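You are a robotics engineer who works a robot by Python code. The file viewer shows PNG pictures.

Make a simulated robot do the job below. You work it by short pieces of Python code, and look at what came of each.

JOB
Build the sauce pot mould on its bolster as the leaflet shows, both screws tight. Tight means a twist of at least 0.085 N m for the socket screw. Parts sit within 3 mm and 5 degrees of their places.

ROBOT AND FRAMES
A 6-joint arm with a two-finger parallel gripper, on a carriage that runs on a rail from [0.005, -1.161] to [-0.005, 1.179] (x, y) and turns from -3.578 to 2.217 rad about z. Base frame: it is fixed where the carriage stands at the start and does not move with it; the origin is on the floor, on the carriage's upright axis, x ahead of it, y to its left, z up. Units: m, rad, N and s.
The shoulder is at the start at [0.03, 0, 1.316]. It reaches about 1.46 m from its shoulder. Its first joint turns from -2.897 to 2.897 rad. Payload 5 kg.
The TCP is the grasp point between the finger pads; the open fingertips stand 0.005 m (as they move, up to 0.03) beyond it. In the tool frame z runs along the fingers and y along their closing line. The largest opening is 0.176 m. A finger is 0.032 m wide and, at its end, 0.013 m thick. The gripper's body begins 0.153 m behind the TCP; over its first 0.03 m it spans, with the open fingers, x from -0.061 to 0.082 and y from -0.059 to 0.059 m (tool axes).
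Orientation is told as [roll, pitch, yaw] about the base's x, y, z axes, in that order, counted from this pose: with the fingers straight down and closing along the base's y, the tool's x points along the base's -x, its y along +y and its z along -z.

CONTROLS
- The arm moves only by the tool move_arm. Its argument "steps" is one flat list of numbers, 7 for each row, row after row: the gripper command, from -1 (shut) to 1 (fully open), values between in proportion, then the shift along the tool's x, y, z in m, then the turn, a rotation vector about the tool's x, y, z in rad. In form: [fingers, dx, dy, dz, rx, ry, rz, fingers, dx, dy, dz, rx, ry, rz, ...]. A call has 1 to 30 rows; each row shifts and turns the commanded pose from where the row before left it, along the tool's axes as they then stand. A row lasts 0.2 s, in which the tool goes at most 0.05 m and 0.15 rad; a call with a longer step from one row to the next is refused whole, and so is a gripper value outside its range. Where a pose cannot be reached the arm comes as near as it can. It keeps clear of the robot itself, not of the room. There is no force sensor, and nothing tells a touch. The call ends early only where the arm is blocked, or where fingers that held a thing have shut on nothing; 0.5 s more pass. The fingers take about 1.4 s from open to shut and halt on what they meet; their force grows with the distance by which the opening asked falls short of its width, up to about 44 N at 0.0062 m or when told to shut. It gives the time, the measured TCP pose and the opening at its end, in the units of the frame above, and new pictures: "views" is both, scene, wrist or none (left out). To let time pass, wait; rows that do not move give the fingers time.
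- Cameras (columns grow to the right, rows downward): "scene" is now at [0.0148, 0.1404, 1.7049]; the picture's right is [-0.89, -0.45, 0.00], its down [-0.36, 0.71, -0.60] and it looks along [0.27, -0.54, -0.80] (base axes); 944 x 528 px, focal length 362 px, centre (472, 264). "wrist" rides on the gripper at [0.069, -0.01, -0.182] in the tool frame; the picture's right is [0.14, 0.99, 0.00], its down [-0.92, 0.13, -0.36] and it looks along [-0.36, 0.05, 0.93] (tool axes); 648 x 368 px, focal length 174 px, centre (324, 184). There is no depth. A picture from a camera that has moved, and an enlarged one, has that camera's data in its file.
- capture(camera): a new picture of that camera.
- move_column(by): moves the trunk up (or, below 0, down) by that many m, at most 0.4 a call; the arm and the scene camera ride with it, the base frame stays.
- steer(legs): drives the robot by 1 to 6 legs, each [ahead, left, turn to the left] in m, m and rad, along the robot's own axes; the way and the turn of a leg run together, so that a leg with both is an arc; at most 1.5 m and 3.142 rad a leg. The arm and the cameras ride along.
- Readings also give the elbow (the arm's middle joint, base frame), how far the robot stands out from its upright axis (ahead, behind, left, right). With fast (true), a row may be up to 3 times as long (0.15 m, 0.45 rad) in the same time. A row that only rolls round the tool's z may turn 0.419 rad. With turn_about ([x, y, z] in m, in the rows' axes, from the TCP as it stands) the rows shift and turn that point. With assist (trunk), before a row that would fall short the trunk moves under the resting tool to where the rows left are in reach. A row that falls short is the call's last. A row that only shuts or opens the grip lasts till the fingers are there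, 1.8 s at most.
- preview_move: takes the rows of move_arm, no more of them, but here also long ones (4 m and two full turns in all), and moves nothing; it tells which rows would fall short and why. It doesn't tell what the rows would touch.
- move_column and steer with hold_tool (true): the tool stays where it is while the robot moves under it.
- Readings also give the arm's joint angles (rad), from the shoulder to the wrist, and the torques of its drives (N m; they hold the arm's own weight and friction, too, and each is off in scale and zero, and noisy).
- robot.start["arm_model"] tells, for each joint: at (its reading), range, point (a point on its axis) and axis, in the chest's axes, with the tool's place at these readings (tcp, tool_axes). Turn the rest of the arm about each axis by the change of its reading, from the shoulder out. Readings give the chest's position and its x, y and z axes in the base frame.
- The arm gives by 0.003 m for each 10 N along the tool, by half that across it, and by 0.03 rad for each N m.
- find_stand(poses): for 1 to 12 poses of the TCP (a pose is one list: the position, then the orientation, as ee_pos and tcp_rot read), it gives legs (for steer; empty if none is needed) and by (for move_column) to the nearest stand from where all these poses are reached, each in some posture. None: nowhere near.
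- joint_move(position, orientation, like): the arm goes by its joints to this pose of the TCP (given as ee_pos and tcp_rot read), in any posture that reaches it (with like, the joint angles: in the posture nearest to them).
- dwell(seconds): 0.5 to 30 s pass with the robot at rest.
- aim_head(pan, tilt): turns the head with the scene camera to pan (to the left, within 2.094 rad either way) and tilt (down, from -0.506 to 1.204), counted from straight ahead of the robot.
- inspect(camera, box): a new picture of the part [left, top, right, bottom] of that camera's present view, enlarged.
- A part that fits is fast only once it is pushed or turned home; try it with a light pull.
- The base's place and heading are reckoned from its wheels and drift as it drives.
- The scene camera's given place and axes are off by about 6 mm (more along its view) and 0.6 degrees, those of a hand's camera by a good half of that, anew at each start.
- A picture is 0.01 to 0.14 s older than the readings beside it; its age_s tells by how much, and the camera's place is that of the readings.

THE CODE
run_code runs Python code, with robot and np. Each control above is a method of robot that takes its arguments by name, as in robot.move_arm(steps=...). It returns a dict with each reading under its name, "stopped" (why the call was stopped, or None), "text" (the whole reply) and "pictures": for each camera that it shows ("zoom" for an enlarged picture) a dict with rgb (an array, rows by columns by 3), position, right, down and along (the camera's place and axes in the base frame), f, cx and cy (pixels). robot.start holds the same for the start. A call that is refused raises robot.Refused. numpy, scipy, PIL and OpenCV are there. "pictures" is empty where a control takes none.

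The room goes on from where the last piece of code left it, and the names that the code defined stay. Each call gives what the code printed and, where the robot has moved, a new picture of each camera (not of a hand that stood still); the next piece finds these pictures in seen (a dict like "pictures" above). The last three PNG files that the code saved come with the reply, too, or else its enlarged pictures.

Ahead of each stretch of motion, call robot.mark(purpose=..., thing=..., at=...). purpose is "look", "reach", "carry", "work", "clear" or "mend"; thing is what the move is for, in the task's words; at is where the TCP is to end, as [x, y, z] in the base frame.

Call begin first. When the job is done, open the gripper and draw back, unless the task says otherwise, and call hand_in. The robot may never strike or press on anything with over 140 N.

Request:
begin()

```text
The code runs in /workdir/runs/start0.
t: 0.0
ee_pos: [0.1966, -0.6048, 1.1552]
tcp_rot: [0.0, 0.0, 0.0]
width: 0.1763
joint angles: [1.302, 0.492, 0.0, 2.107, 0.0, 0.543, -1.302]
joint torques: [-1.06, -50.73, 0.49, -13.65, -0.04, -0.2, 0.15]
elbow: [0.1208, -0.3321, 1.8642]
trunk travel left (down, up): [-0.283, 0.067]
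robot x, y, heading: [-0.0015, 0.0015, -0.001]
stands out: [0.258, 0.247, 1.41, 1.391]
chest position: [-0.0002, -0.0004, 1.3158]
chest axes: [[1.0, 0.0, 0.0], [0.0, 1.0, 0.0], [0.0, 0.0, 1.0]]
head pan, tilt: [-1.107, 0.922]
at 0 s; pictures: scene, wrist
```

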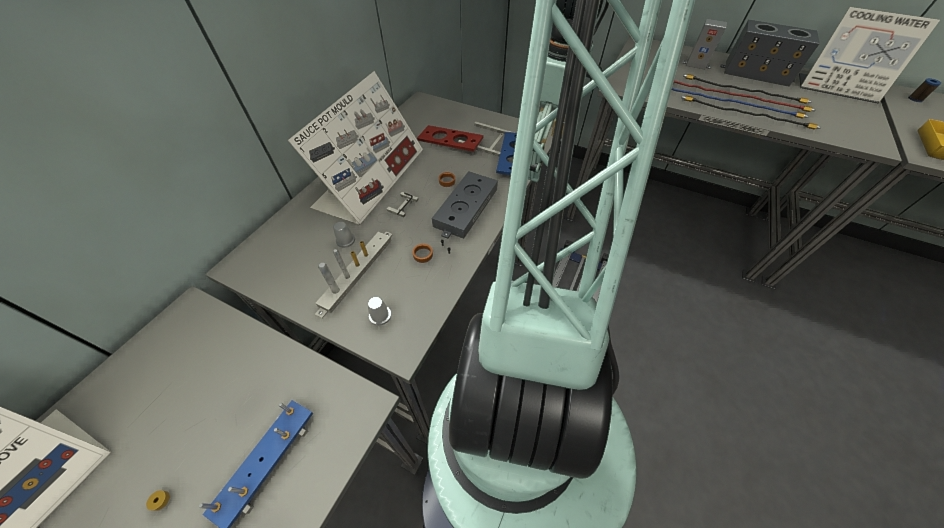

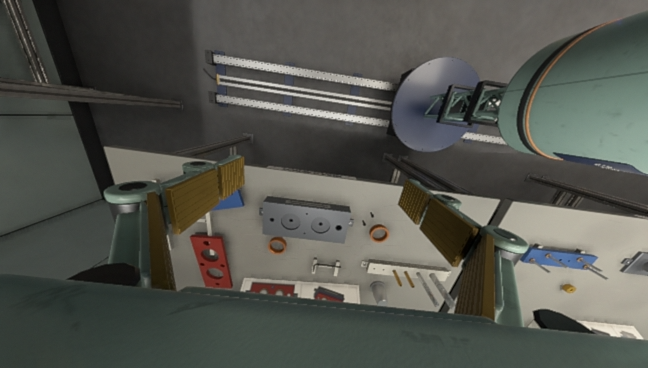

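```python
from PIL import Image
import os
print(robot.start.keys())
print(robot.start['arm_model'])
r=robot.inspect(camera='scene',box=[280,60,440,230])
Image.fromarray(r['pictures']['zoom']['rgb']).save('a.png')
print(r['text'])
r=robot.inspect(camera='scene',box=[400,105,540,265])
Image.fromarray(r['pictures']['zoom']['rgb']).save('b.png')
r=robot.inspect(camera='scene',box=[300,180,460,340])
Image.fromarray(r['pictures']['zoom']['rgb']).save('c.png')
print({k:v for k,v in r['pictures']['zoom'].items() if k!='rgb'}, r['pictures']['zoom']['rgb'].shape)
```

```text
dict_keys(['stopped', 'text', 't', 'ee_pos', 'tcp_rot', 'width', 'joint angles', 'joint torques', 'elbow', 'trunk travel left (down, up)', 'robot x, y, heading', 'stands out', 'chest position', 'chest axes', 'head pan, tilt', 'pictures', 'arm_model'])
{'at': [1.30149, 0.49236, 0.0, 2.10591, -0.00017, 0.54332, -1.30149], 'range': [[-2.86234, 2.86234], [-1.46608, 2.05949], [0.0, 0.0], [0.03491, 2.56563], [-2.86234, 2.86234], [-2.00713, 2.00713], [-3.00197, 3.00197]], 'point': [[0.03, 0.0, -0.178], [0.03, 0.0, 0.0], [0.0545, -0.0888, 0.1717], [0.1223, -0.3343, 0.5512], [0.1532, -0.4464, 0.4456], [0.1972, -0.6058, 0.1717], [0.1972, -0.6058, 0.1017]], 'axis': [[0.0, 0.0, -1.0], [0.9639, 0.2661, 0.0], [0.0, 0.0, 0.0], [0.9639, 0.2661, 0.0], [0.1375, -0.4983, -0.856], [0.9639, 0.2662, -0.0001], [-0.0001, 0.0, -1.0]], 'slides': [False, False, False, False, False, False, False], 'tcp': [0.1972, -0.6058, -0.1613], 'tool_axes': [[-1.0, -0.0001, 0.0001], [-0.0001, 1.0, 0.0], [-0.0001, 0.0, -1.0]]}
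3.11 times; it has an f, cx and cy of its own
{'position': array([0.0148, 0.1404, 1.7049]), 'right': array([-0.8941, -0.4478,  0.    ]), 'down': array([-0.3569,  0.7125, -0.6041]), 'along': array([ 0.2705, -0.5402, -0.7969]), 'f': 1194.5, 'cx': 775.6, 'cy': 277.2, 'age_s': 0.087} (528, 944, 3)
at 0 s; pictures: a.png, b.png, c.png
```

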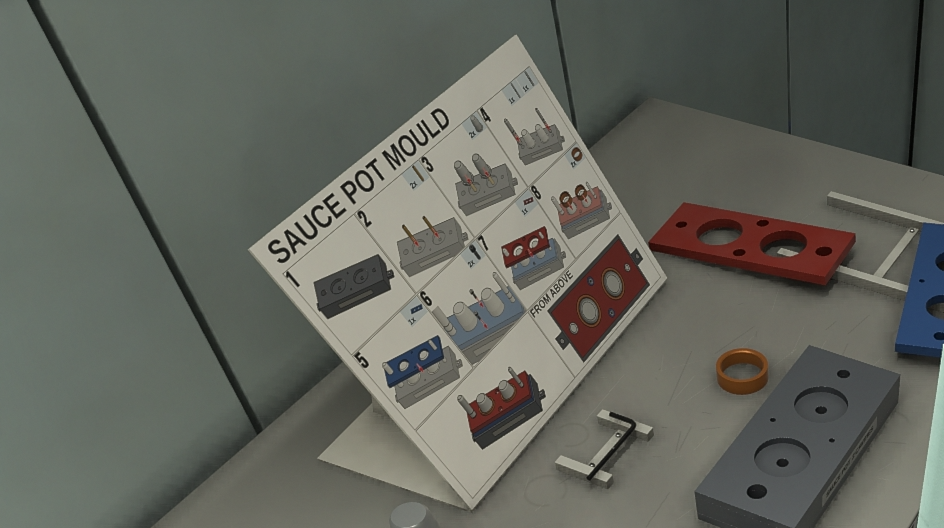

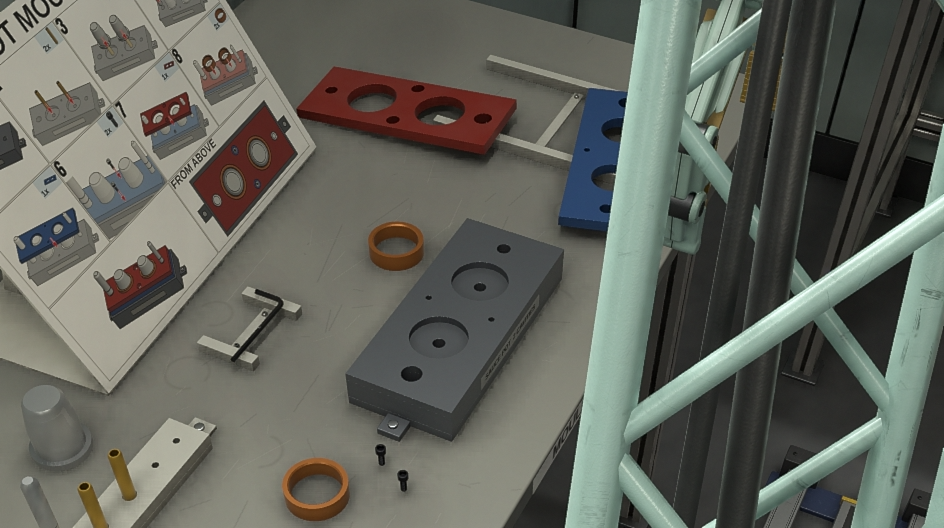

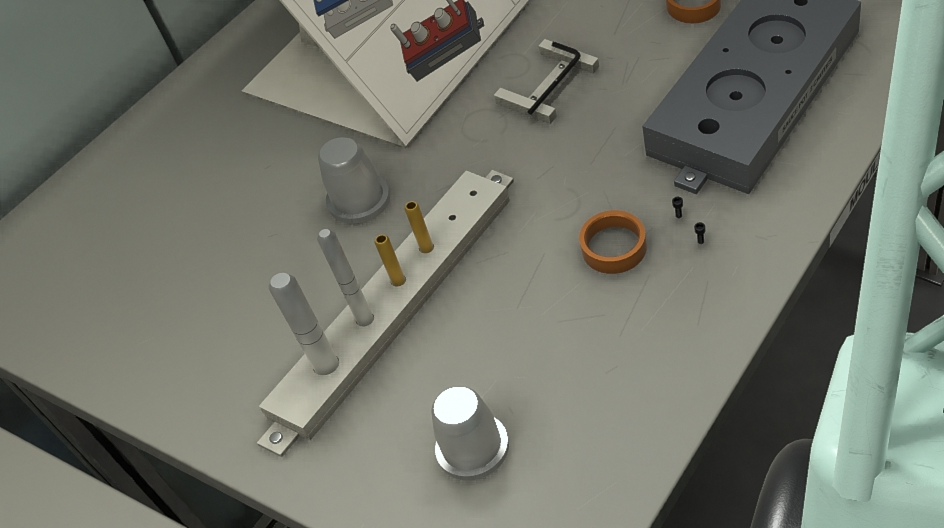

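```python
import cv2
def zoom(cam,cx,cy,z=6):
    W,H=(944,528) if cam=='scene' else (648,368)
    w,h=W/z,H/z
    l=min(max(cx-w/2,0),W-w); t=min(max(cy-h/2,0),H-h)
    return robot.inspect(camera=cam,box=[l,t,l+w,t+h])['pictures']['zoom']
def mosaic(cam,box,z=6):
    W,H=(944,528) if cam=='scene' else (648,368)
    f0,c0=(362,(472,264)) if cam=='scene' else (174,(324,184))
    base=robot.capture(camera=cam)['pictures'][cam]
    f0=base['f'];c0=(base['cx'],base['cy'])
    l,t,r_,b=box
    out=np.zeros((int((b-t)*z),int((r_-l)*z),3),np.uint8)
    P=dict(base);P['f']=f0*z;P['cx']=(c0[0]-l)*z;P['cy']=(c0[1]-t)*z
    w,h=W/z,H/z
    nx=int(np.ceil((r_-l-4)/(w-4)));ny=int(np.ceil((b-t-4)/(h-4)))
    for x in (np.linspace(l+w/2,r_-w/2,nx) if nx>1 else [(l+r_)/2]):
        for y in (np.linspace(t+h/2,b-h/2,ny) if ny>1 else [(t+b)/2]):
            p=zoom(cam,x,y,z)
            s=P['f']/p['f']
            M=np.array([[s,0,P['cx']-s*p['cx']+0.5*s-0.5],[0,s,P['cy']-s*p['cy']+0.5*s-0.5]])
            im=cv2.warpAffine(p['rgb'],M,out.shape[1::-1],flags=cv2.INTER_CUBIC)
            m=cv2.warpAffine(np.ones(p['rgb'].shape[:2],np.uint8),M,out.shape[1::-1],flags=cv2.INTER_NEAREST)
            m=cv2.erode(m,np.ones((5,5),np.uint8))
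            out[m>0]=im[m>0]
    P['rgb']=out
    return P
def save(a,n): Image.fromarray(a).save(n)
L=mosaic('scene',[280,60,435,230])
save(L['rgb'],'a.png')
print(L['f'],L['cx'],L['cy'])
```

```text
2172.0 1152.0 1224.0
at 0 s; pictures: a.png
```

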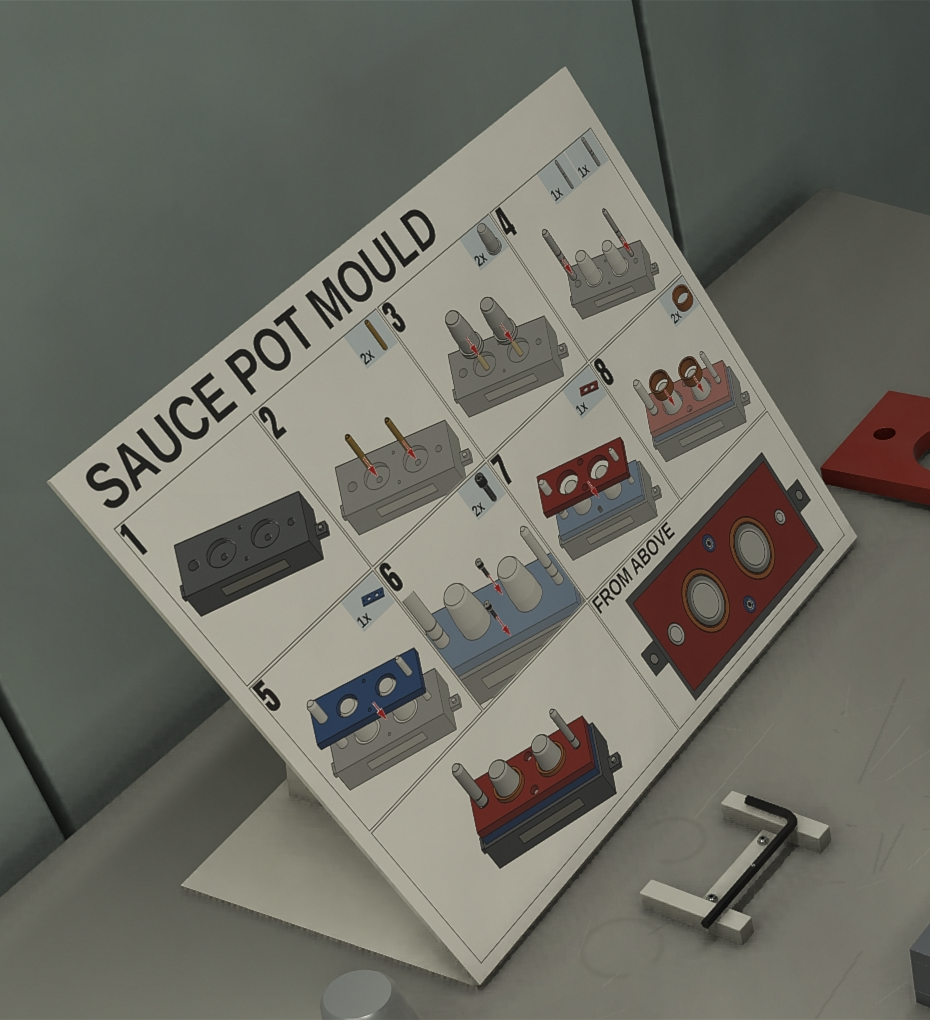

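```python
Hm=cv2.getPerspectiveTransform(np.float32([[52,482],[567,67],[857,538],[483,985]]),np.float32([[0,0],[1500,0],[1500,1200],[0,1200]]))
a=cv2.warpPerspective(L['rgb'],Hm,(1500,1200),flags=cv2.INTER_CUBIC)
save(np.clip(a*1.45,0,255).astype(np.uint8),'a.png')
S0=mosaic('scene',[300,110,540,340])
save(S0['rgb'],'b.png')
W0=mosaic('wrist',[170,170,470,320])
save(W0['rgb'],'c.png')
```

```text
at 0 s; pictures: a.png, b.png, c.png
```

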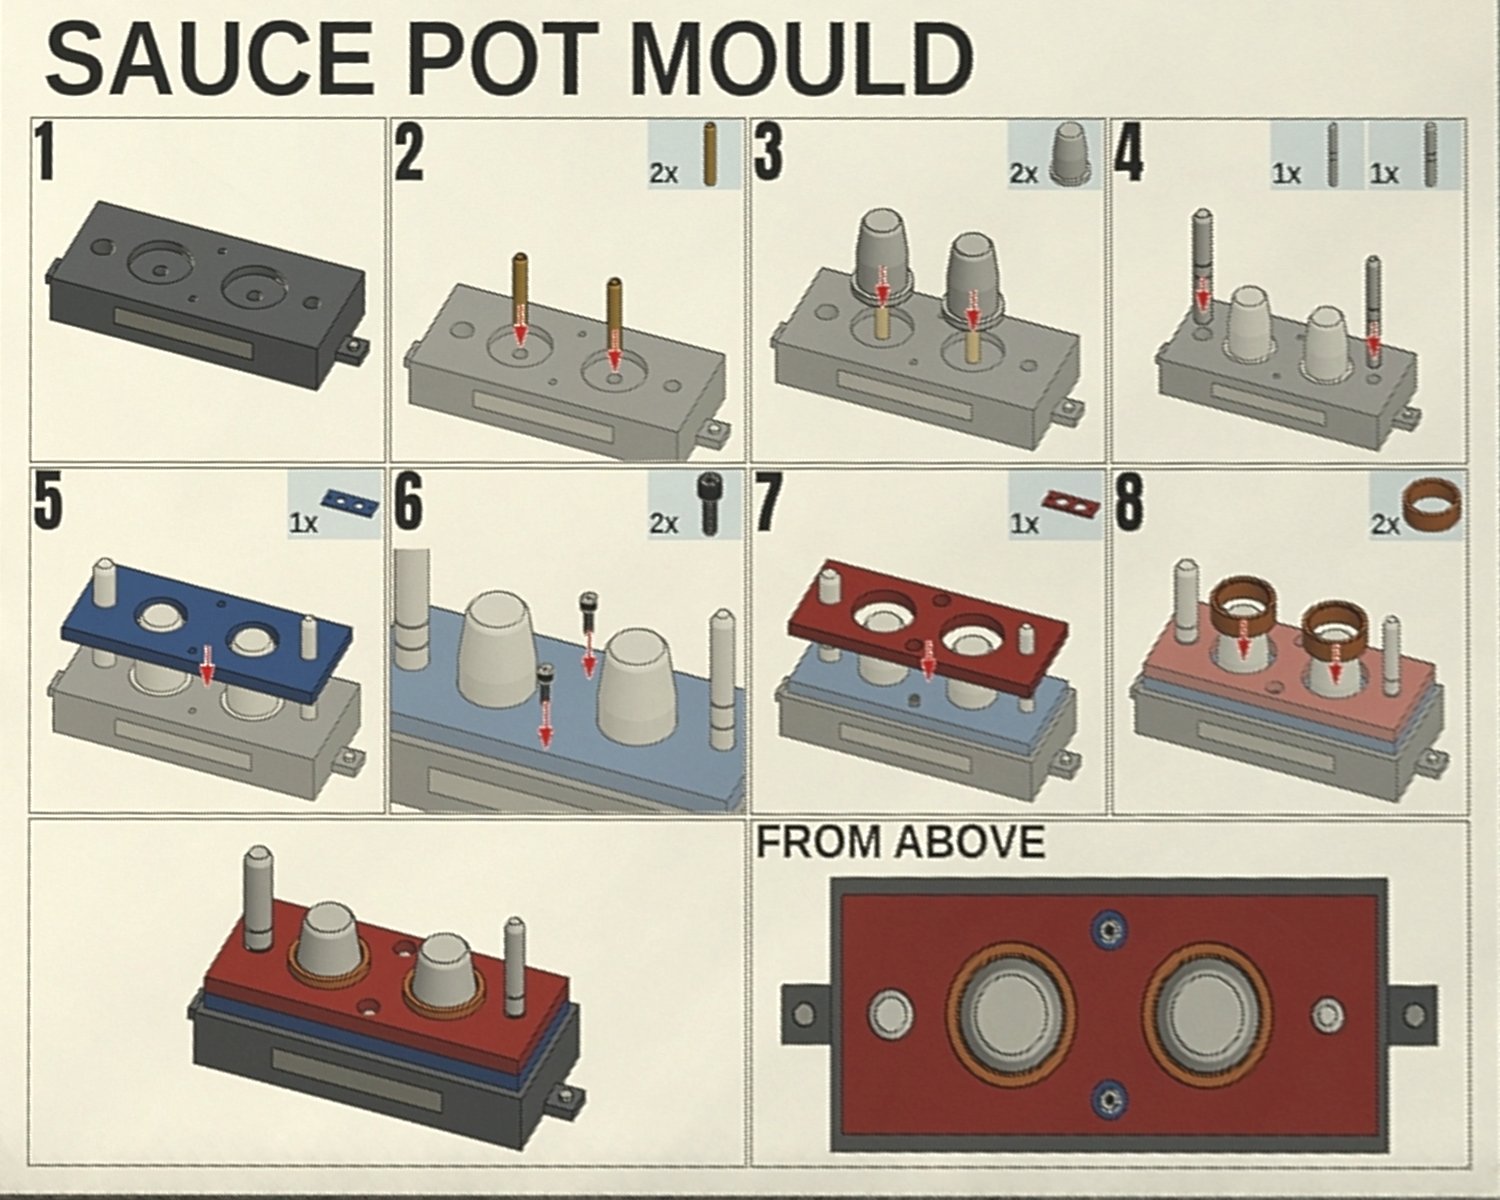

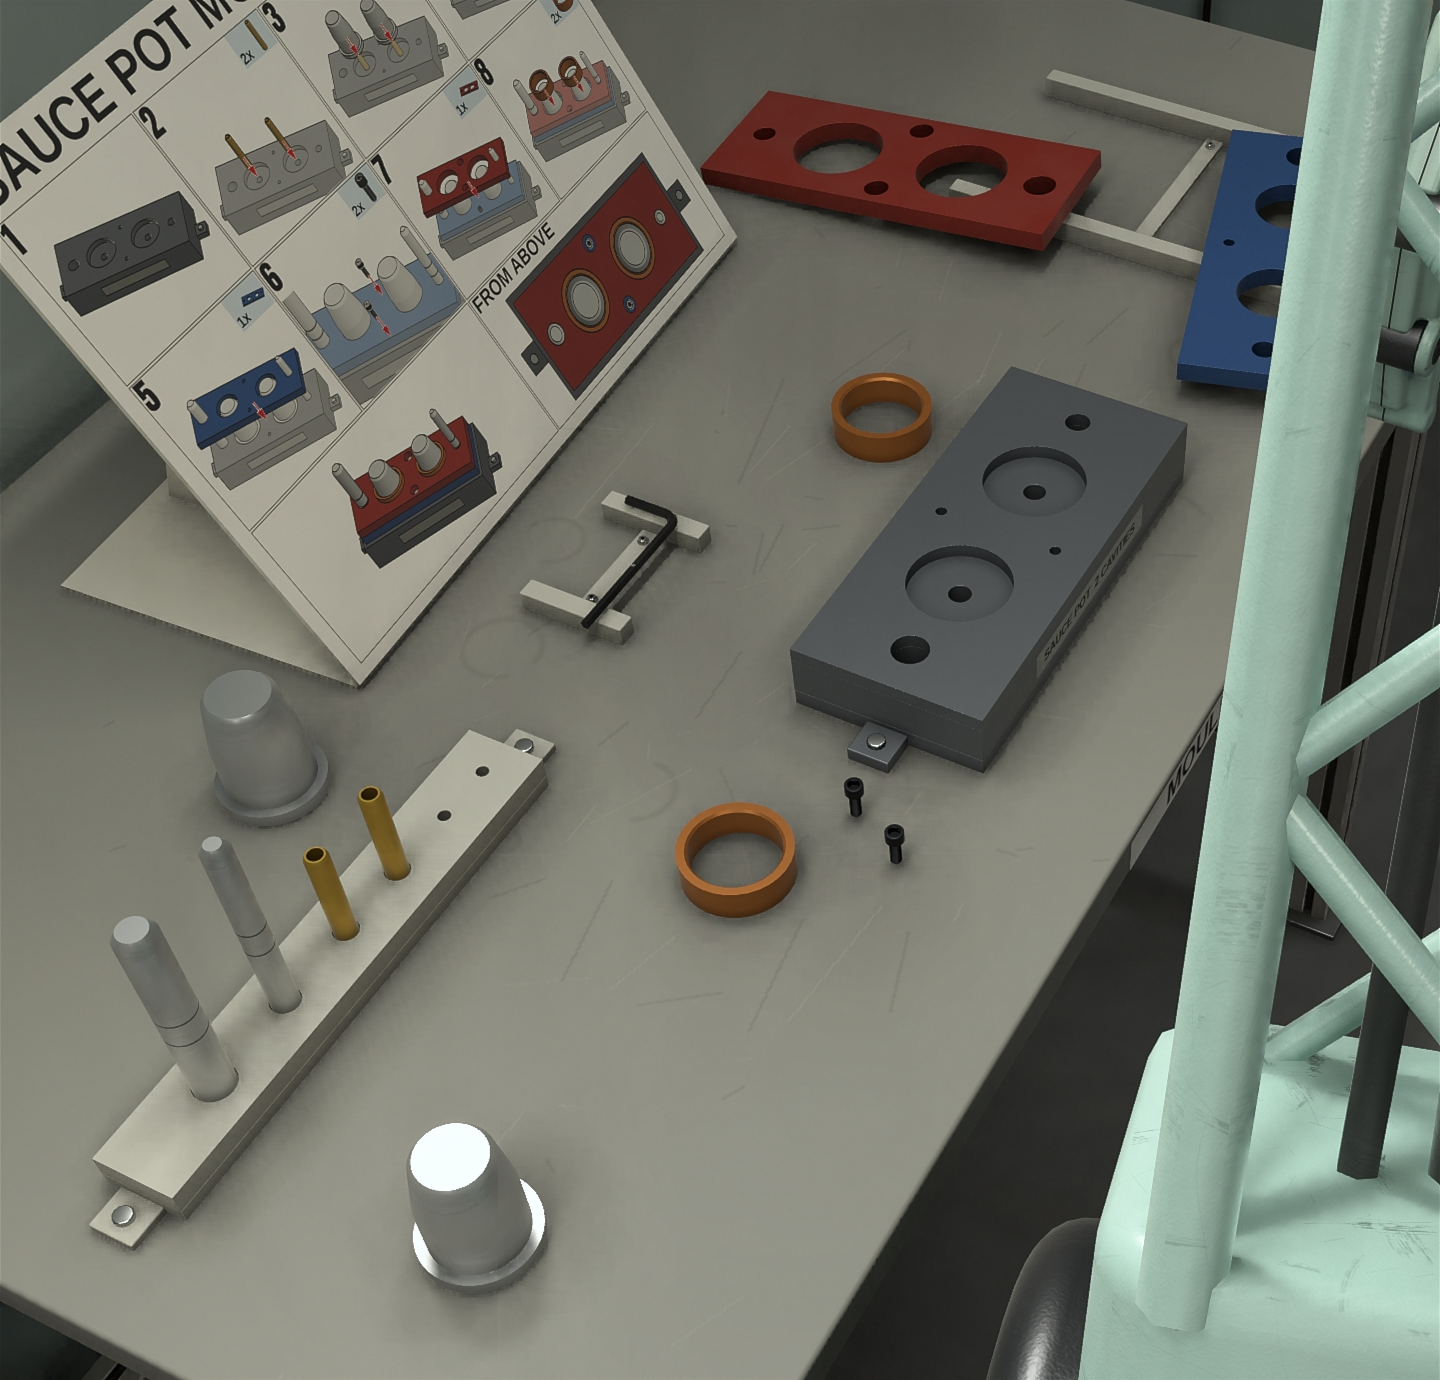

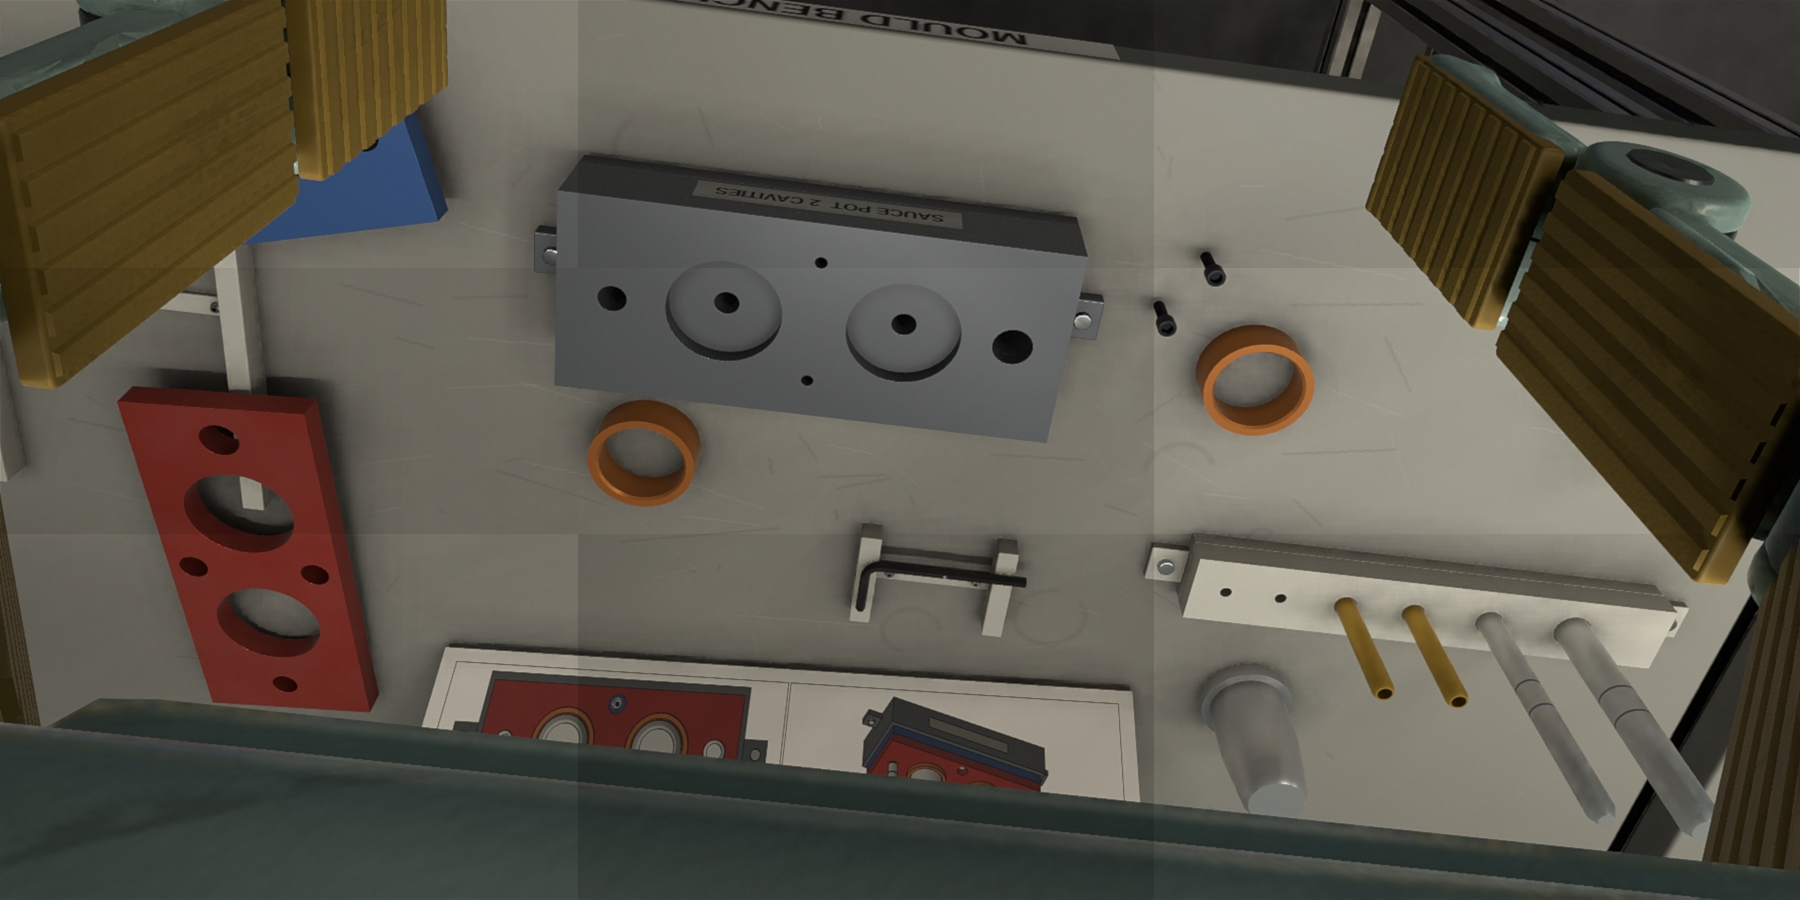

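```python
from scipy.spatial.transform import Rotation as Rot
from scipy.optimize import least_squares
np.set_printoptions(precision=4,suppress=True,linewidth=160)
def ray(P,u,v):
    d=np.array(P['along'])+np.array(P['right'])*(u-P['cx'])/P['f']+np.array(P['down'])*(v-P['cy'])/P['f']
    return np.array(P['position'],float),d/np.linalg.norm(d)
def proj(P,X):
    d=np.array(X)-P['position']
    z=d@P['along']
    return np.stack([P['cx']+P['f']*(d@P['right'])/z,P['cy']+P['f']*(d@P['down'])/z],-1)
def onz(P,u,v,z):
    o,d=ray(P,u,v); return o+d*(z-o[2])/d[2]
def tri(*obs):
    A=np.zeros((3,3));b=np.zeros(3);rs=[]
    for P,u,v in obs:
        o,d=ray(P,u,v);M=np.eye(3)-np.outer(d,d);A+=M;b+=M@o;rs.append((o,M))
    X=np.linalg.solve(A,b)
    return X,[round(float(np.linalg.norm(M@(X-o)))*1000,1) for o,M in rs]
F={'holeL':((910,649),(1012,346)),'holeR':((1077.5,422),(612,298)),'tubeholeL':((959.5,594),(904,324)),'tubeholeR':((1034,492),(727,302)),
'scrFar':((941,511),(807,380)),'scrNear':((1055.5,550.5),(821,262.5)),
'cLF':((791,651),(1047,442)),'cLN':((982,721),(1087,257)),'cRN':((1187,424),(559,190)),'cRF':((1011,367),(555,384)),
'tube1top':((371,794),(1385,693)),'tube2top':((316,855),(1459,701)),'tube1bot':((397,871),(1346,606)),'tube2bot':((346,930),(1413,613)),
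'rh1':((482.5,771),(1226,592)),'rh2':((444,815.5),(1280.5,598)),'thintop':((212,844),(1604,817)),'thicktop':((131,930),(1699,832)),'thinbot':((285,1000),(1489,622)),'thickbot':((214,1083),(1572,631)),
'core1top':((238,694),(1276,799)),'ringL':((736,849),(1258,389)),'ringR':((882,405),(642,463)),'screwA':((853.5,785),(1167,328)),'screwB':((894,831),(1216,278)),
'redBig':((1040,186),(219,439)),'redSmall':((764,133),(285,684)),'redS1':((876,188),(315,574)),'redS2':((922,131),(194,566)),'keytip':((586,624),(1025,582)),'keyshort':((627,500),(861,609)),'boltL':((876,741),(1083,322)),'blueC':((1177,364),(437,220)),'leafBL':((360,686),(1132,690)),'leafBR':((737,240),(446,646))}
for k,(s,w) in F.items():
    print(k,*tri((S0,*s),(W0,*w)))
print({k:v for k,v in W0.items() if k!='rgb'})
```

```text
holeL [ 0.422  -0.5318  0.9056] [1.1, 1.1]
holeR [ 0.4204 -0.7255  0.9085] [0.6, 0.6]
tubeholeL [ 0.4217 -0.5851  0.8982] [1.2, 1.2]
tubeholeR [ 0.421  -0.6723  0.8994] [0.7, 0.7]
scrFar [ 0.4554 -0.6289  0.9067] [0.7, 0.7]
scrNear [ 0.3872 -0.6289  0.9071] [1.3, 1.3]
cLF [ 0.4765 -0.5042  0.905 ] [1.6, 1.6]
cLN [ 0.3675 -0.5051  0.9048] [1.9, 1.9]
cRN [ 0.3654 -0.7511  0.9089] [1.0, 1.0]
cRF [ 0.4753 -0.7522  0.9076] [0.2, 0.2]
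tube1top [ 0.5831 -0.3092  0.9404] [1.3, 1.3]
tube2top [ 0.5836 -0.2688  0.94  ] [1.4, 1.4]
tube1bot [ 0.584  -0.3082  0.8841] [1.6, 1.6]
tube2bot [ 0.5841 -0.2683  0.8839] [1.5, 1.5]
rh1 [ 0.5834 -0.379   0.8847] [1.0, 1.0]
rh2 [ 0.5839 -0.3468  0.8842] [1.1, 1.1]
thintop [ 0.5847 -0.224   0.9956] [0.9, 0.9]
thicktop [ 0.5874 -0.1744  0.9946] [2.4, 2.4]
thinbot [ 0.5843 -0.2229  0.8839] [1.7, 1.7]
thickbot [ 0.5847 -0.1724  0.8832] [1.9, 1.9]
core1top [ 0.686  -0.3373  0.9302] [0.1, 0.1]
ringL [ 0.4461 -0.3949  0.8816] [1.7, 1.7]
ringR [ 0.5386 -0.7123  0.8858] [0.2, 0.2]
screwA [ 0.4123 -0.4525  0.8871] [1.7, 1.7]
screwB [ 0.38   -0.4352  0.8876] [1.8, 1.8]
redBig [ 0.5441 -0.9284  0.8974] [0.9, 0.9]
redSmall [ 0.7424 -0.9205  0.8807] [1.8, 1.8]
redS1 [ 0.6416 -0.8913  0.8884] [1.2, 1.2]
redS2 [ 0.6441 -0.9575  0.8896] [1.5, 1.5]
keytip [ 0.5977 -0.4922  0.8798] [0.6, 0.6]
keyshort [ 0.6305 -0.583   0.8809] [0.4, 0.4]
boltL [ 0.4223 -0.4921  0.8755] [1.7, 1.7]
blueC [ 0.3984 -0.8133  0.8941] [0.6, 0.6]
leafBL [ 0.6861 -0.4088  0.869 ] [0.6, 0.6]
leafBR [ 0.7081 -0.8272  0.8704] [0.4, 0.4]
{'position': array([ 0.1274, -0.6161,  1.3364]), 'right': array([-0.1388,  0.9903, -0.0014]), 'down': array([0.923 , 0.1298, 0.3621]), 'along': array([ 0.3588,  0.0489, -0.9322]), 'f': 1047.0, 'cx': 924.0, 'cy': 84.0, 'age_s': 0.08}
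at 0 s; pictures: none, as the robot has not moved
```

```python
print('core2',onz(S0,450,1156,0.929))
print('blue',onz(S0,1177,364,0.894),onz(S0,1232,130,0.894),onz(S0,1228.5,242,0.894),onz(S0,1264,349,0.894),onz(S0,1301,157,0.894))
print('edge',onz(S0,810,1370,0.864),onz(S0,1220,690,0.866))
h=-np.pi/2
poses=[[0.584,-0.308,0.95,0,0,h],[0.42,-0.63,0.93,0,0,h],[0.43,-0.18,0.92,0,0,h],[0.43,-0.18,1.0,0,0,h],[0.643,-0.925,0.9,0,0,0],[0.643,-0.925,1.06,0,0,0],[0.33,-0.93,0.9,0,0,h],[0.38,-0.435,0.91,0,0,h]]
print(robot.find_stand(poses=poses))
print(robot.preview_move(steps=[0,-0.446,-0.32,0.25,0,0,0]))
print(robot.preview_move(steps=[0,-0.233,0.425,0.2,0,0,0]))
for i in range(2):
    r=robot.capture(camera='wrist'); print(r.keys(), r['text'], {k:v for k,v in r['pictures']['wrist'].items() if k!='rgb'})
```

```text
core2 [ 0.4399 -0.1695  0.929 ]
blue [ 0.3978 -0.813   0.894 ] [ 0.4633 -1.0447  0.894 ] [ 0.4177 -0.9339  0.894 ] [ 0.3579 -0.8483  0.894 ] [ 0.4119 -1.0369  0.894 ]
edge [ 0.2783 -0.1775  0.864 ] [ 0.2802 -0.6113  0.866 ]
{'stopped': None, 'text': 'legs: [[0.0006, -0.1515, 0.0], [0.0, 0.0, 1.047]]\nby: -0.2', 'legs': [[0.0006, -0.1515, 0.0], [0.0, 0.0, 1.047]], 'by': -0.2, 'pictures': {}}
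{'stopped': None, 'text': 'every row is in reach', 'every row is in reach': '', 'pictures': {}}
{'stopped': None, 'text': 'every row is in reach', 'every row is in reach': '', 'pictures': {}}
dict_keys(['stopped', 'text', 'taken', 'pictures']) taken {'position': array([ 0.1274, -0.6161,  1.3364]), 'right': array([-0.1388,  0.9903, -0.0014]), 'down': array([0.923 , 0.1298, 0.3621]), 'along': array([ 0.3588,  0.0489, -0.9322]), 'f': 174.5, 'cx': 324.0, 'cy': 184.0, 'age_s': 0.08}
dict_keys(['stopped', 'text', 'taken', 'pictures']) taken {'position': array([ 0.1274, -0.6161,  1.3364]), 'right': array([-0.1388,  0.9903, -0.0014]), 'down': array([0.923 , 0.1298, 0.3621]), 'along': array([ 0.3588,  0.0489, -0.9322]), 'f': 174.5, 'cx': 324.0, 'cy': 184.0, 'age_s': 0.08}
at 0 s; pictures: scene, wrist
```

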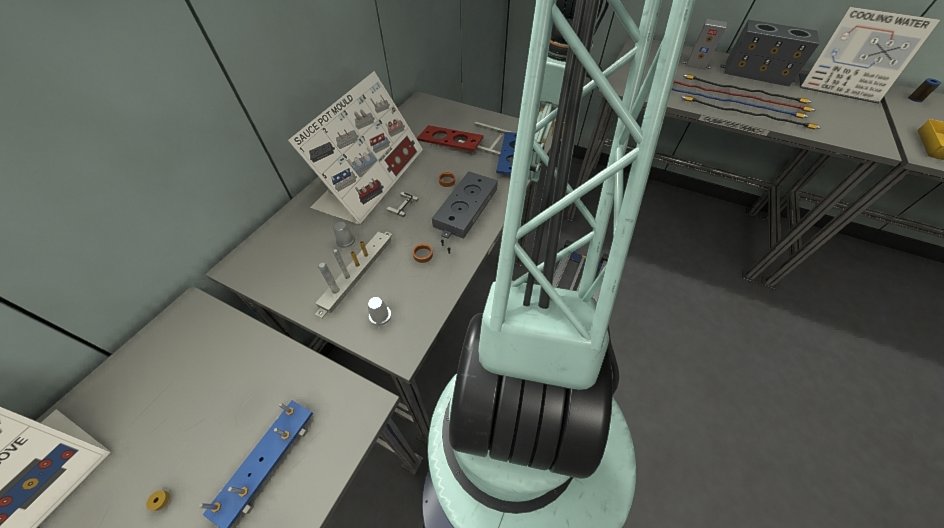

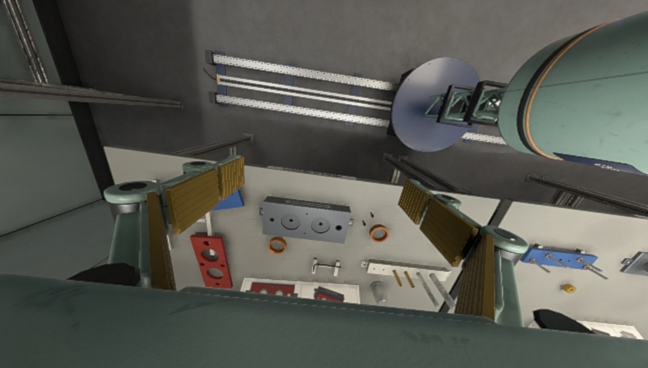

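```python
print(robot.start['ee_pos'],robot.start['tcp_rot'])
robot.mark(purpose='reach',thing='the stand at the mould bench, for the first brass tube',at=[0.197,-0.605,1.155])
r=robot.steer(legs=[[0.0005,-0.12,0],[0,0,-0.85]],hold_tool=True); print(r['text'])
if not r['stopped']:
    r=robot.move_column(by=-0.24,hold_tool=True); print(r['text'])
    r=robot.aim_head(pan=-0.1,tilt=0.75); print(r['text'])
    print({k:v for k,v in r['pictures']['scene'].items() if k!='rgb'})
ST=r
```

```text
[0.1966, -0.6048, 1.1552] [0.0, 0.0, 0.0]
t: 9.9
ee_pos: [0.1965, -0.6046, 1.1551]
tcp_rot: [0.0, 0.001, -0.002]
width: 0.1763
joint angles: [0.356, 0.37, 0.0, 2.381, -0.003, 0.391, -1.201]
joint torques: [-0.88, -40.82, 0.11, -10.66, -0.14, -0.09, 0.18]
elbow: [0.1215, -0.3963, 1.9066]
trunk travel left (down, up): [-0.283, 0.067]
robot x, y, heading: [-0.0053, -0.1209, -0.85]
stands out: [1.048, 1.239, 1.107, 0.938]
chest position: [0.0005, -0.1174, 1.3155]
chest axes: [[0.6606, -0.7507, -0.0001], [0.7507, 0.6606, -0.0001], [0.0001, 0.0001, 1.0]]
head pan, tilt: [-1.107, 0.922]
t: 13.9
ee_pos: [0.1972, -0.6062, 1.1561]
tcp_rot: [0.0, 0.0, -0.002]
width: 0.1763
joint angles: [0.356, 0.065, 0.0, 2.119, -0.002, 0.958, -1.203]
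joint torques: [-0.09, -28.4, 1.57, -19.22, -0.24, 0.13, 0.33]
elbow: [0.0516, -0.2214, 1.7209]
trunk travel left (down, up): [-0.043, 0.307]
robot x, y, heading: [-0.0053, -0.121, -0.85]
stands out: [1.048, 1.239, 1.107, 0.938]
chest position: [-0.0007, -0.1185, 1.0768]
chest axes: [[0.6606, -0.7507, 0.0], [0.7507, 0.6606, 0.0], [0.0, 0.0, 1.0]]
head pan, tilt: [-1.107, 0.922]
t: 15.6
ee_pos: [0.1966, -0.6061, 1.1549]
tcp_rot: [0.0, 0.001, -0.002]
width: 0.1763
joint angles: [0.358, 0.065, 0.0, 2.121, -0.002, 0.956, -1.203]
joint torques: [-1.61, -28.76, -0.08, -19.76, -0.13, 0.0, 0.22]
elbow: [0.0516, -0.2214, 1.7209]
trunk travel left (down, up): [-0.043, 0.307]
robot x, y, heading: [-0.0053, -0.1209, -0.85]
stands out: [1.048, 1.239, 1.107, 0.938]
chest position: [-0.0006, -0.1185, 1.0768]
chest axes: [[0.6606, -0.7507, 0.0], [0.7507, 0.6606, 0.0], [0.0, 0.0, 1.0]]
head pan, tilt: [-0.099, 0.749]
{'position': array([ 0.1952, -0.0353,  1.4802]), 'right': array([-0.8127, -0.5827,  0.    ]), 'down': array([-0.3967,  0.5532, -0.7325]), 'along': array([ 0.4269, -0.5953, -0.6807]), 'f': 362.0, 'cx': 472.0, 'cy': 264.0, 'age_s': 0.1}
at 16 s; pictures: scene, wrist
```

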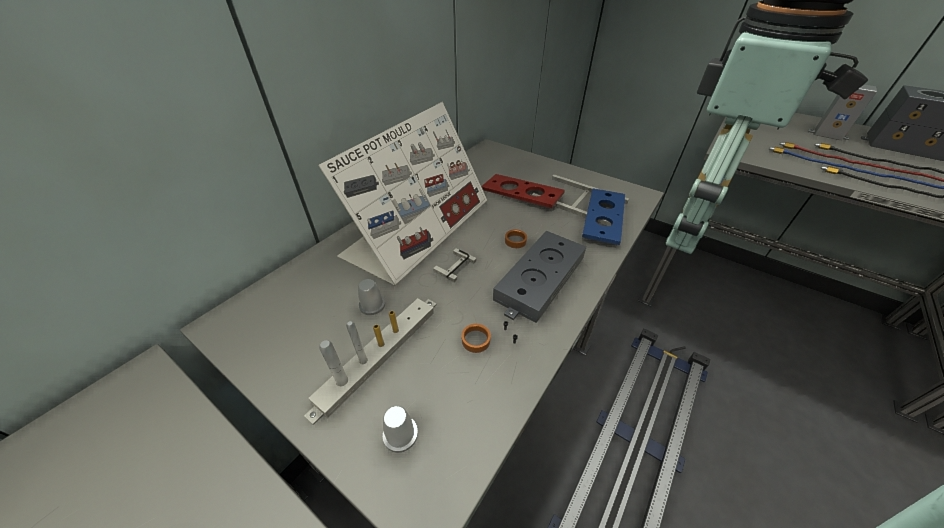

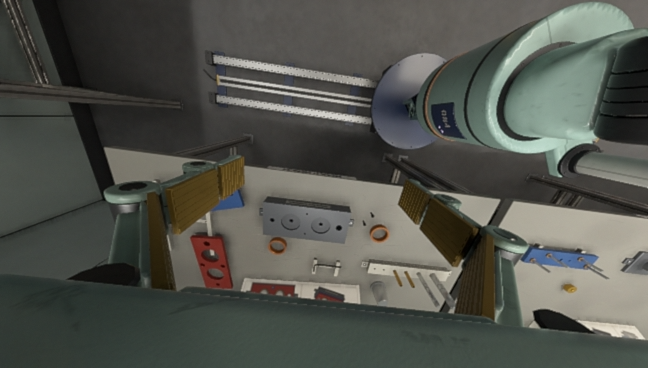

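```python
S1=mosaic('scene',[425,165,645,360]); save(S1['rgb'],'a.png')
S1b=mosaic('scene',[295,270,452,460]); save(S1b['rgb'],'b.png')
S1c=mosaic('scene',[650,0,880,270],z=4); save(S1c['rgb'],'c.png')
W1=mosaic('wrist',[150,140,500,320])
ST1=ST
```

```text
at 16 s; pictures: a.png, b.png, c.png
```

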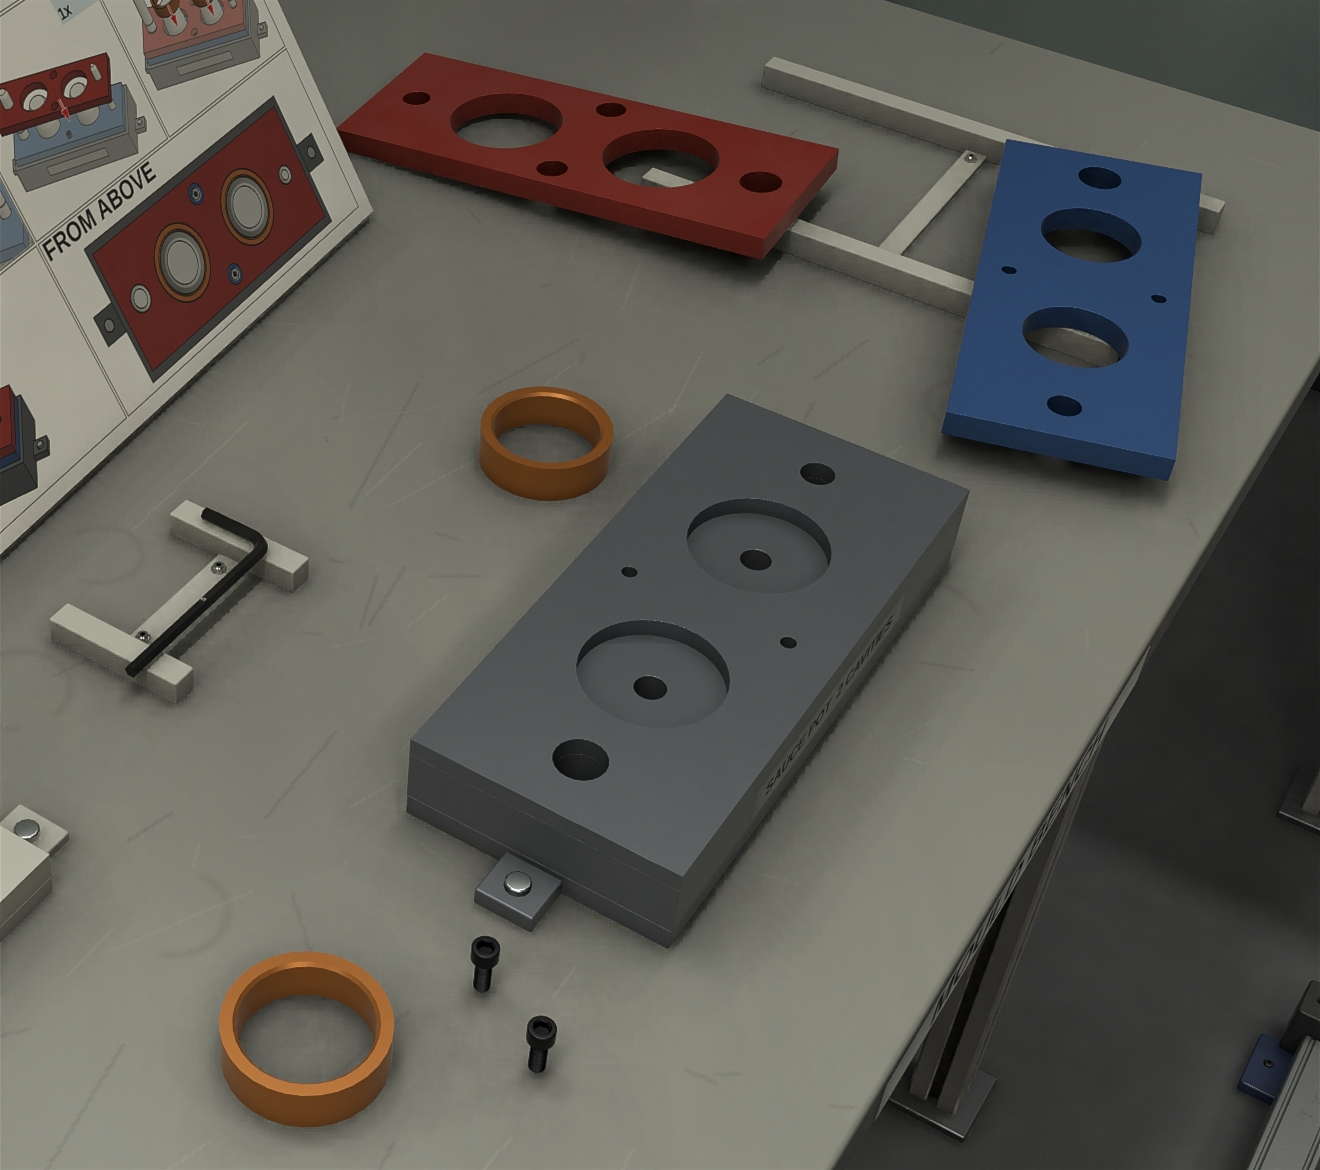

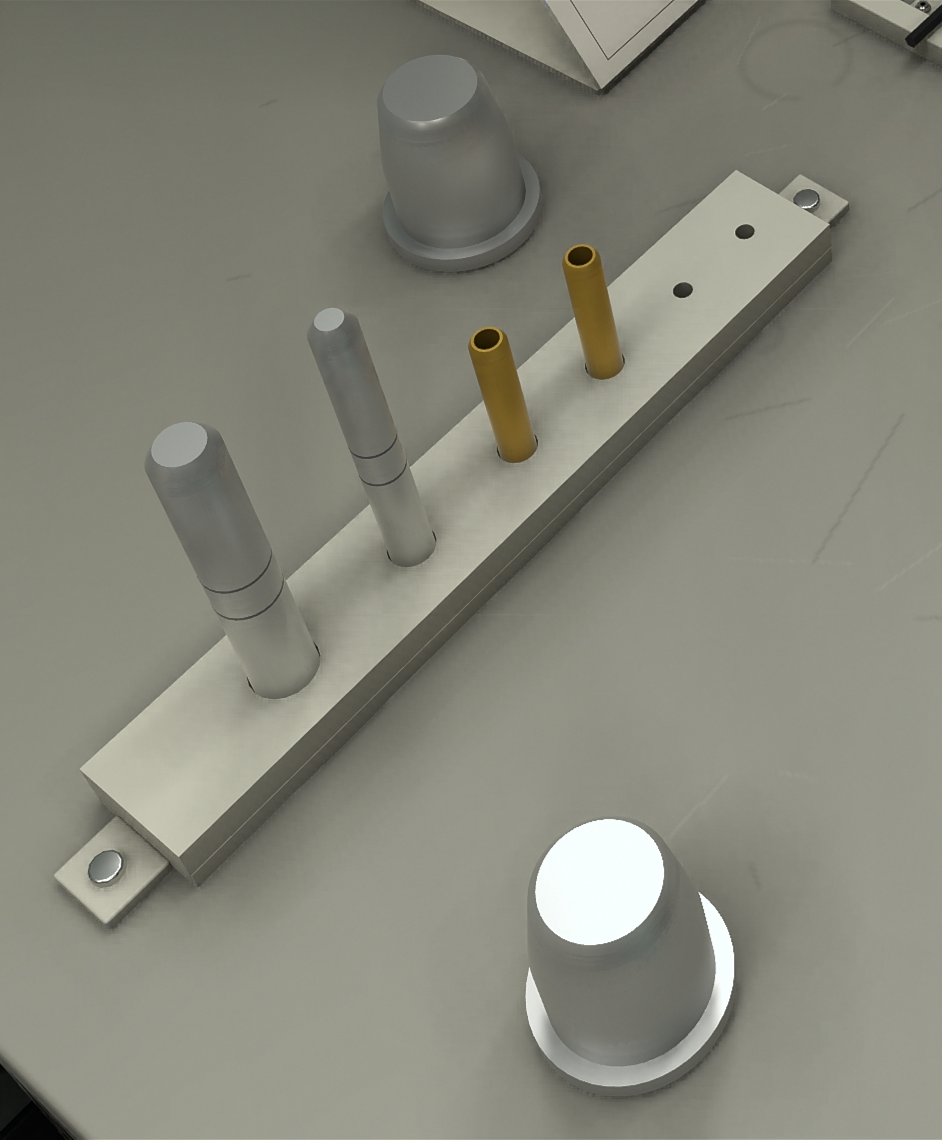

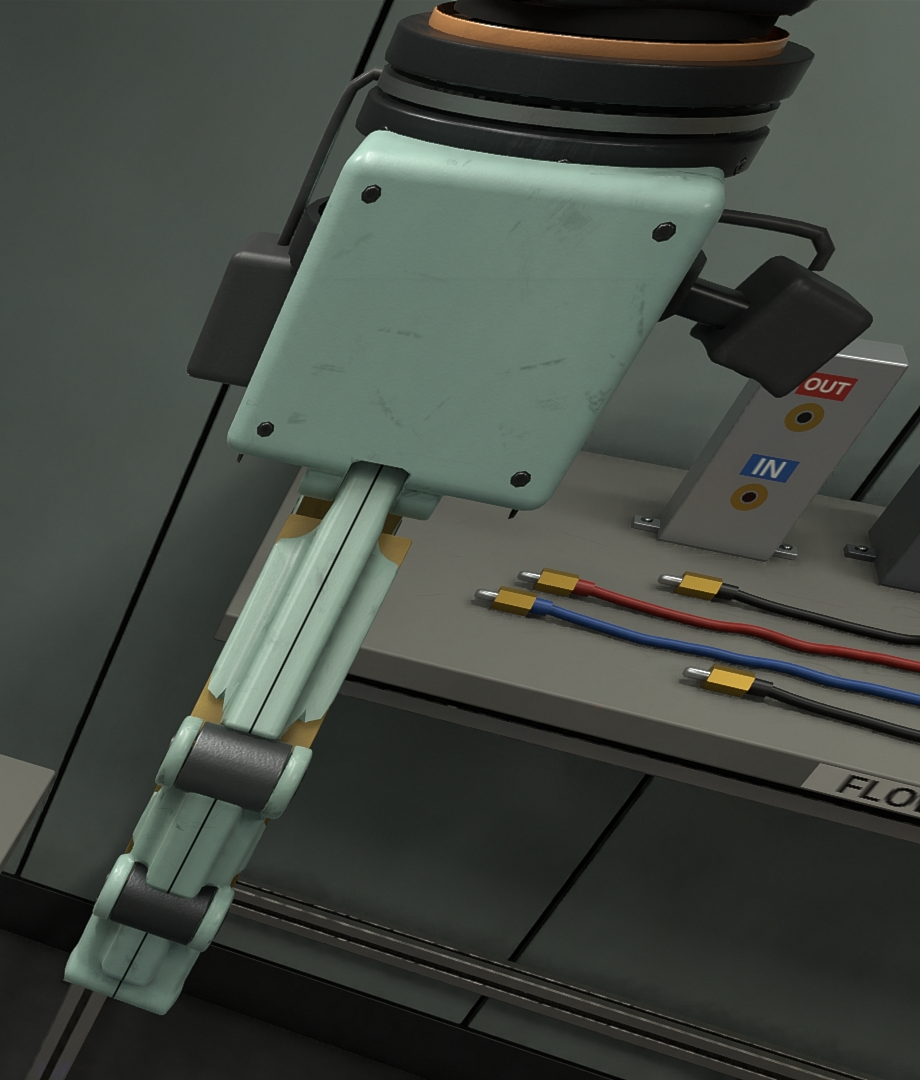

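```python
from scipy.ndimage import map_coordinates, gaussian_filter, gaussian_filter1d
R0=np.diag([-1.,1,-1])
def Rof(rpy): return Rot.from_euler('xyz',rpy).as_matrix()@R0
def rpy_of(R): return Rot.from_matrix(R@R0).as_euler('xyz')
def camR(P): 
    M=np.stack([P['right'],P['down'],P['along']],1); U,_,Vt=np.linalg.svd(M); return U@Vt
def samp(P,uv):
    if 'g' not in P: P['g']=np.log(gaussian_filter(P['rgb'].astype(np.float32),(0.7,0.7,0))+120)*200
    return np.stack([map_coordinates(P['g'][...,c],[uv[...,1]-0.5,uv[...,0]-0.5],order=1,mode='nearest') for c in range(3)],-1)
def circ(P,X,r,win=0.0015,ang=None,n=np.array([0,0,1.]),sign=0,it=3,fixr=False):
    X=np.array(X,float); e1=np.cross([0,1.,0],n);e1/=np.linalg.norm(e1);e2=np.cross(n,e1)
    th=np.linspace(0,2*np.pi,90,endpoint=False) if ang is None else np.radians(np.linspace(ang[0],ang[1],70))
    D=np.cos(th)[:,None]*e1+np.sin(th)[:,None]*e2
    for k in range(it):
        w=min(win/(1+k*0.7),r*0.8); s=np.linspace(-w,w,61)
        pts=X+D[:,None,:]*(r+s)[None,:,None]
        I=samp(P,proj(P,pts)); G=gaussian_filter1d(I,1.5,axis=1,order=1)
        g=np.linalg.norm(G,axis=-1) if sign==0 else sign*G.sum(-1)
        j=g[:,2:-2].argmax(1)+2; gm=g[np.arange(len(th)),j]
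        q=np.stack([np.cos(th),np.sin(th)],1)*(r+s[j])[:,None]
        wt=np.clip(gm/np.median(gm),0,1)
        f=lambda p:(np.linalg.norm(q-p[:2],axis=1)-(r if fixr else p[2]))*wt*1000
        sol=least_squares(f,[0,0,r],loss='cauchy',f_scale=0.1,x_scale=1e-3)
        X=X+sol.x[0]*e1+sol.x[1]*e2; r=r if fixr else sol.x[2]
    return X,r,float(np.median(np.abs(sol.fun)))
RAD={'holeL':0.0105,'holeR':0.008,'tubeholeL':0.0065,'tubeholeR':0.0065,'scrFar':0.0033,'scrNear':0.0033,'rh1':0.0033,'rh2':0.0033}
PT={k:tri((S0,*F[k][0]),(W0,*F[k][1]))[0] for k in RAD}
s1={'holeL':(580,759),'holeR':(817,473),'tubeholeL':(650,687),'tubeholeR':(755.5,559.5),'scrFar':(629,572),'scrNear':(788,642.5)}
s1b={'rh1':(744.5,231.5),'rh2':(682.5,290)}
OBS={}  # view -> {feature: normalized xy}
VIEW={}
def addobs(vn,P,k,X,kind):
    if vn not in VIEW: VIEW[vn]=(kind,np.array(P.get('pos0',P['position'])),P.get('R0',camR(P))); OBS[vn]={}
    uv=proj(P,X); OBS[vn][k]=np.array([(uv[0]-P['cx'])/P['f'],(uv[1]-P['cy'])/P['f']])
for k in RAD:
    z=PT[k][2]; out=[]
    for vn,P,uv,kind in [('S0',S0,F[k][0],'s0'),('W0',W0,F[k][1],'w0'),('S1',S1 if k in s1 else S1b,s1.get(k,s1b.get(k)),'s'),('W1',W1,(F[k][1][0]+120,F[k][1][1]+180),'w')]:
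        X,r_,e=circ(P,onz(P,*uv,z),RAD[k],win=0.0025,sign=1)
        addobs(vn,P,k,X,kind); out.append((X[:2].round(4).tolist(),round(r_*2000,2),round(e,2)))
    print(k,out)
```

```text
holeL [([0.4204, -0.5307], np.float64(20.05), 0.05), ([0.424, -0.5314], np.float64(19.53), 0.07), ([0.4173, -0.5293], np.float64(20.12), 0.04), ([0.424, -0.5313], np.float64(19.52), 0.04)]
holeR [([0.4195, -0.7247], np.float64(13.96), 0.06), ([0.4215, -0.7257], np.float64(13.55), 0.07), ([0.417, -0.7226], np.float64(14.04), 0.06), ([0.4215, -0.7255], np.float64(13.57), 0.05)]
tubeholeL [([0.4202, -0.5844], np.float64(12.31), 0.08), ([0.4234, -0.5852], np.float64(11.85), 0.08), ([0.4173, -0.5829], np.float64(12.4), 0.04), ([0.4235, -0.5851], np.float64(11.86), 0.05)]
tubeholeR [([0.4199, -0.6717], np.float64(12.26), 0.05), ([0.4224, -0.6725], np.float64(11.85), 0.07), ([0.4172, -0.6698], np.float64(12.34), 0.05), ([0.4225, -0.6724], np.float64(11.87), 0.06)]
scrFar [([0.4543, -0.6281], np.float64(5.93), 0.09), ([0.4567, -0.629], np.float64(5.52), 0.07), ([0.4514, -0.6265], np.float64(6.05), 0.07), ([0.4568, -0.6288], np.float64(5.53), 0.06)]
scrNear [([0.3857, -0.6278], np.float64(5.9), 0.08), ([0.389, -0.629], np.float64(5.49), 0.06), ([0.383, -0.6261], np.float64(6.11), 0.05), ([0.389, -0.6289], np.float64(5.56), 0.04)]
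rh1 [([0.5821, -0.378], np.float64(6.47), 0.07), ([0.5853, -0.3787], np.float64(5.81), 0.08), ([0.5787, -0.3767], np.float64(6.66), 0.04), ([0.5852, -0.3787], np.float64(5.85), 0.11)]
rh2 [([0.5823, -0.3461], np.float64(6.49), 0.06), ([0.586, -0.3463], np.float64(5.86), 0.12), ([0.5789, -0.3447], np.float64(6.69), 0.04), ([0.586, -0.3463], np.float64(6.0), 0.08)]
at 16 s; pictures: none, as the robot has not moved
```

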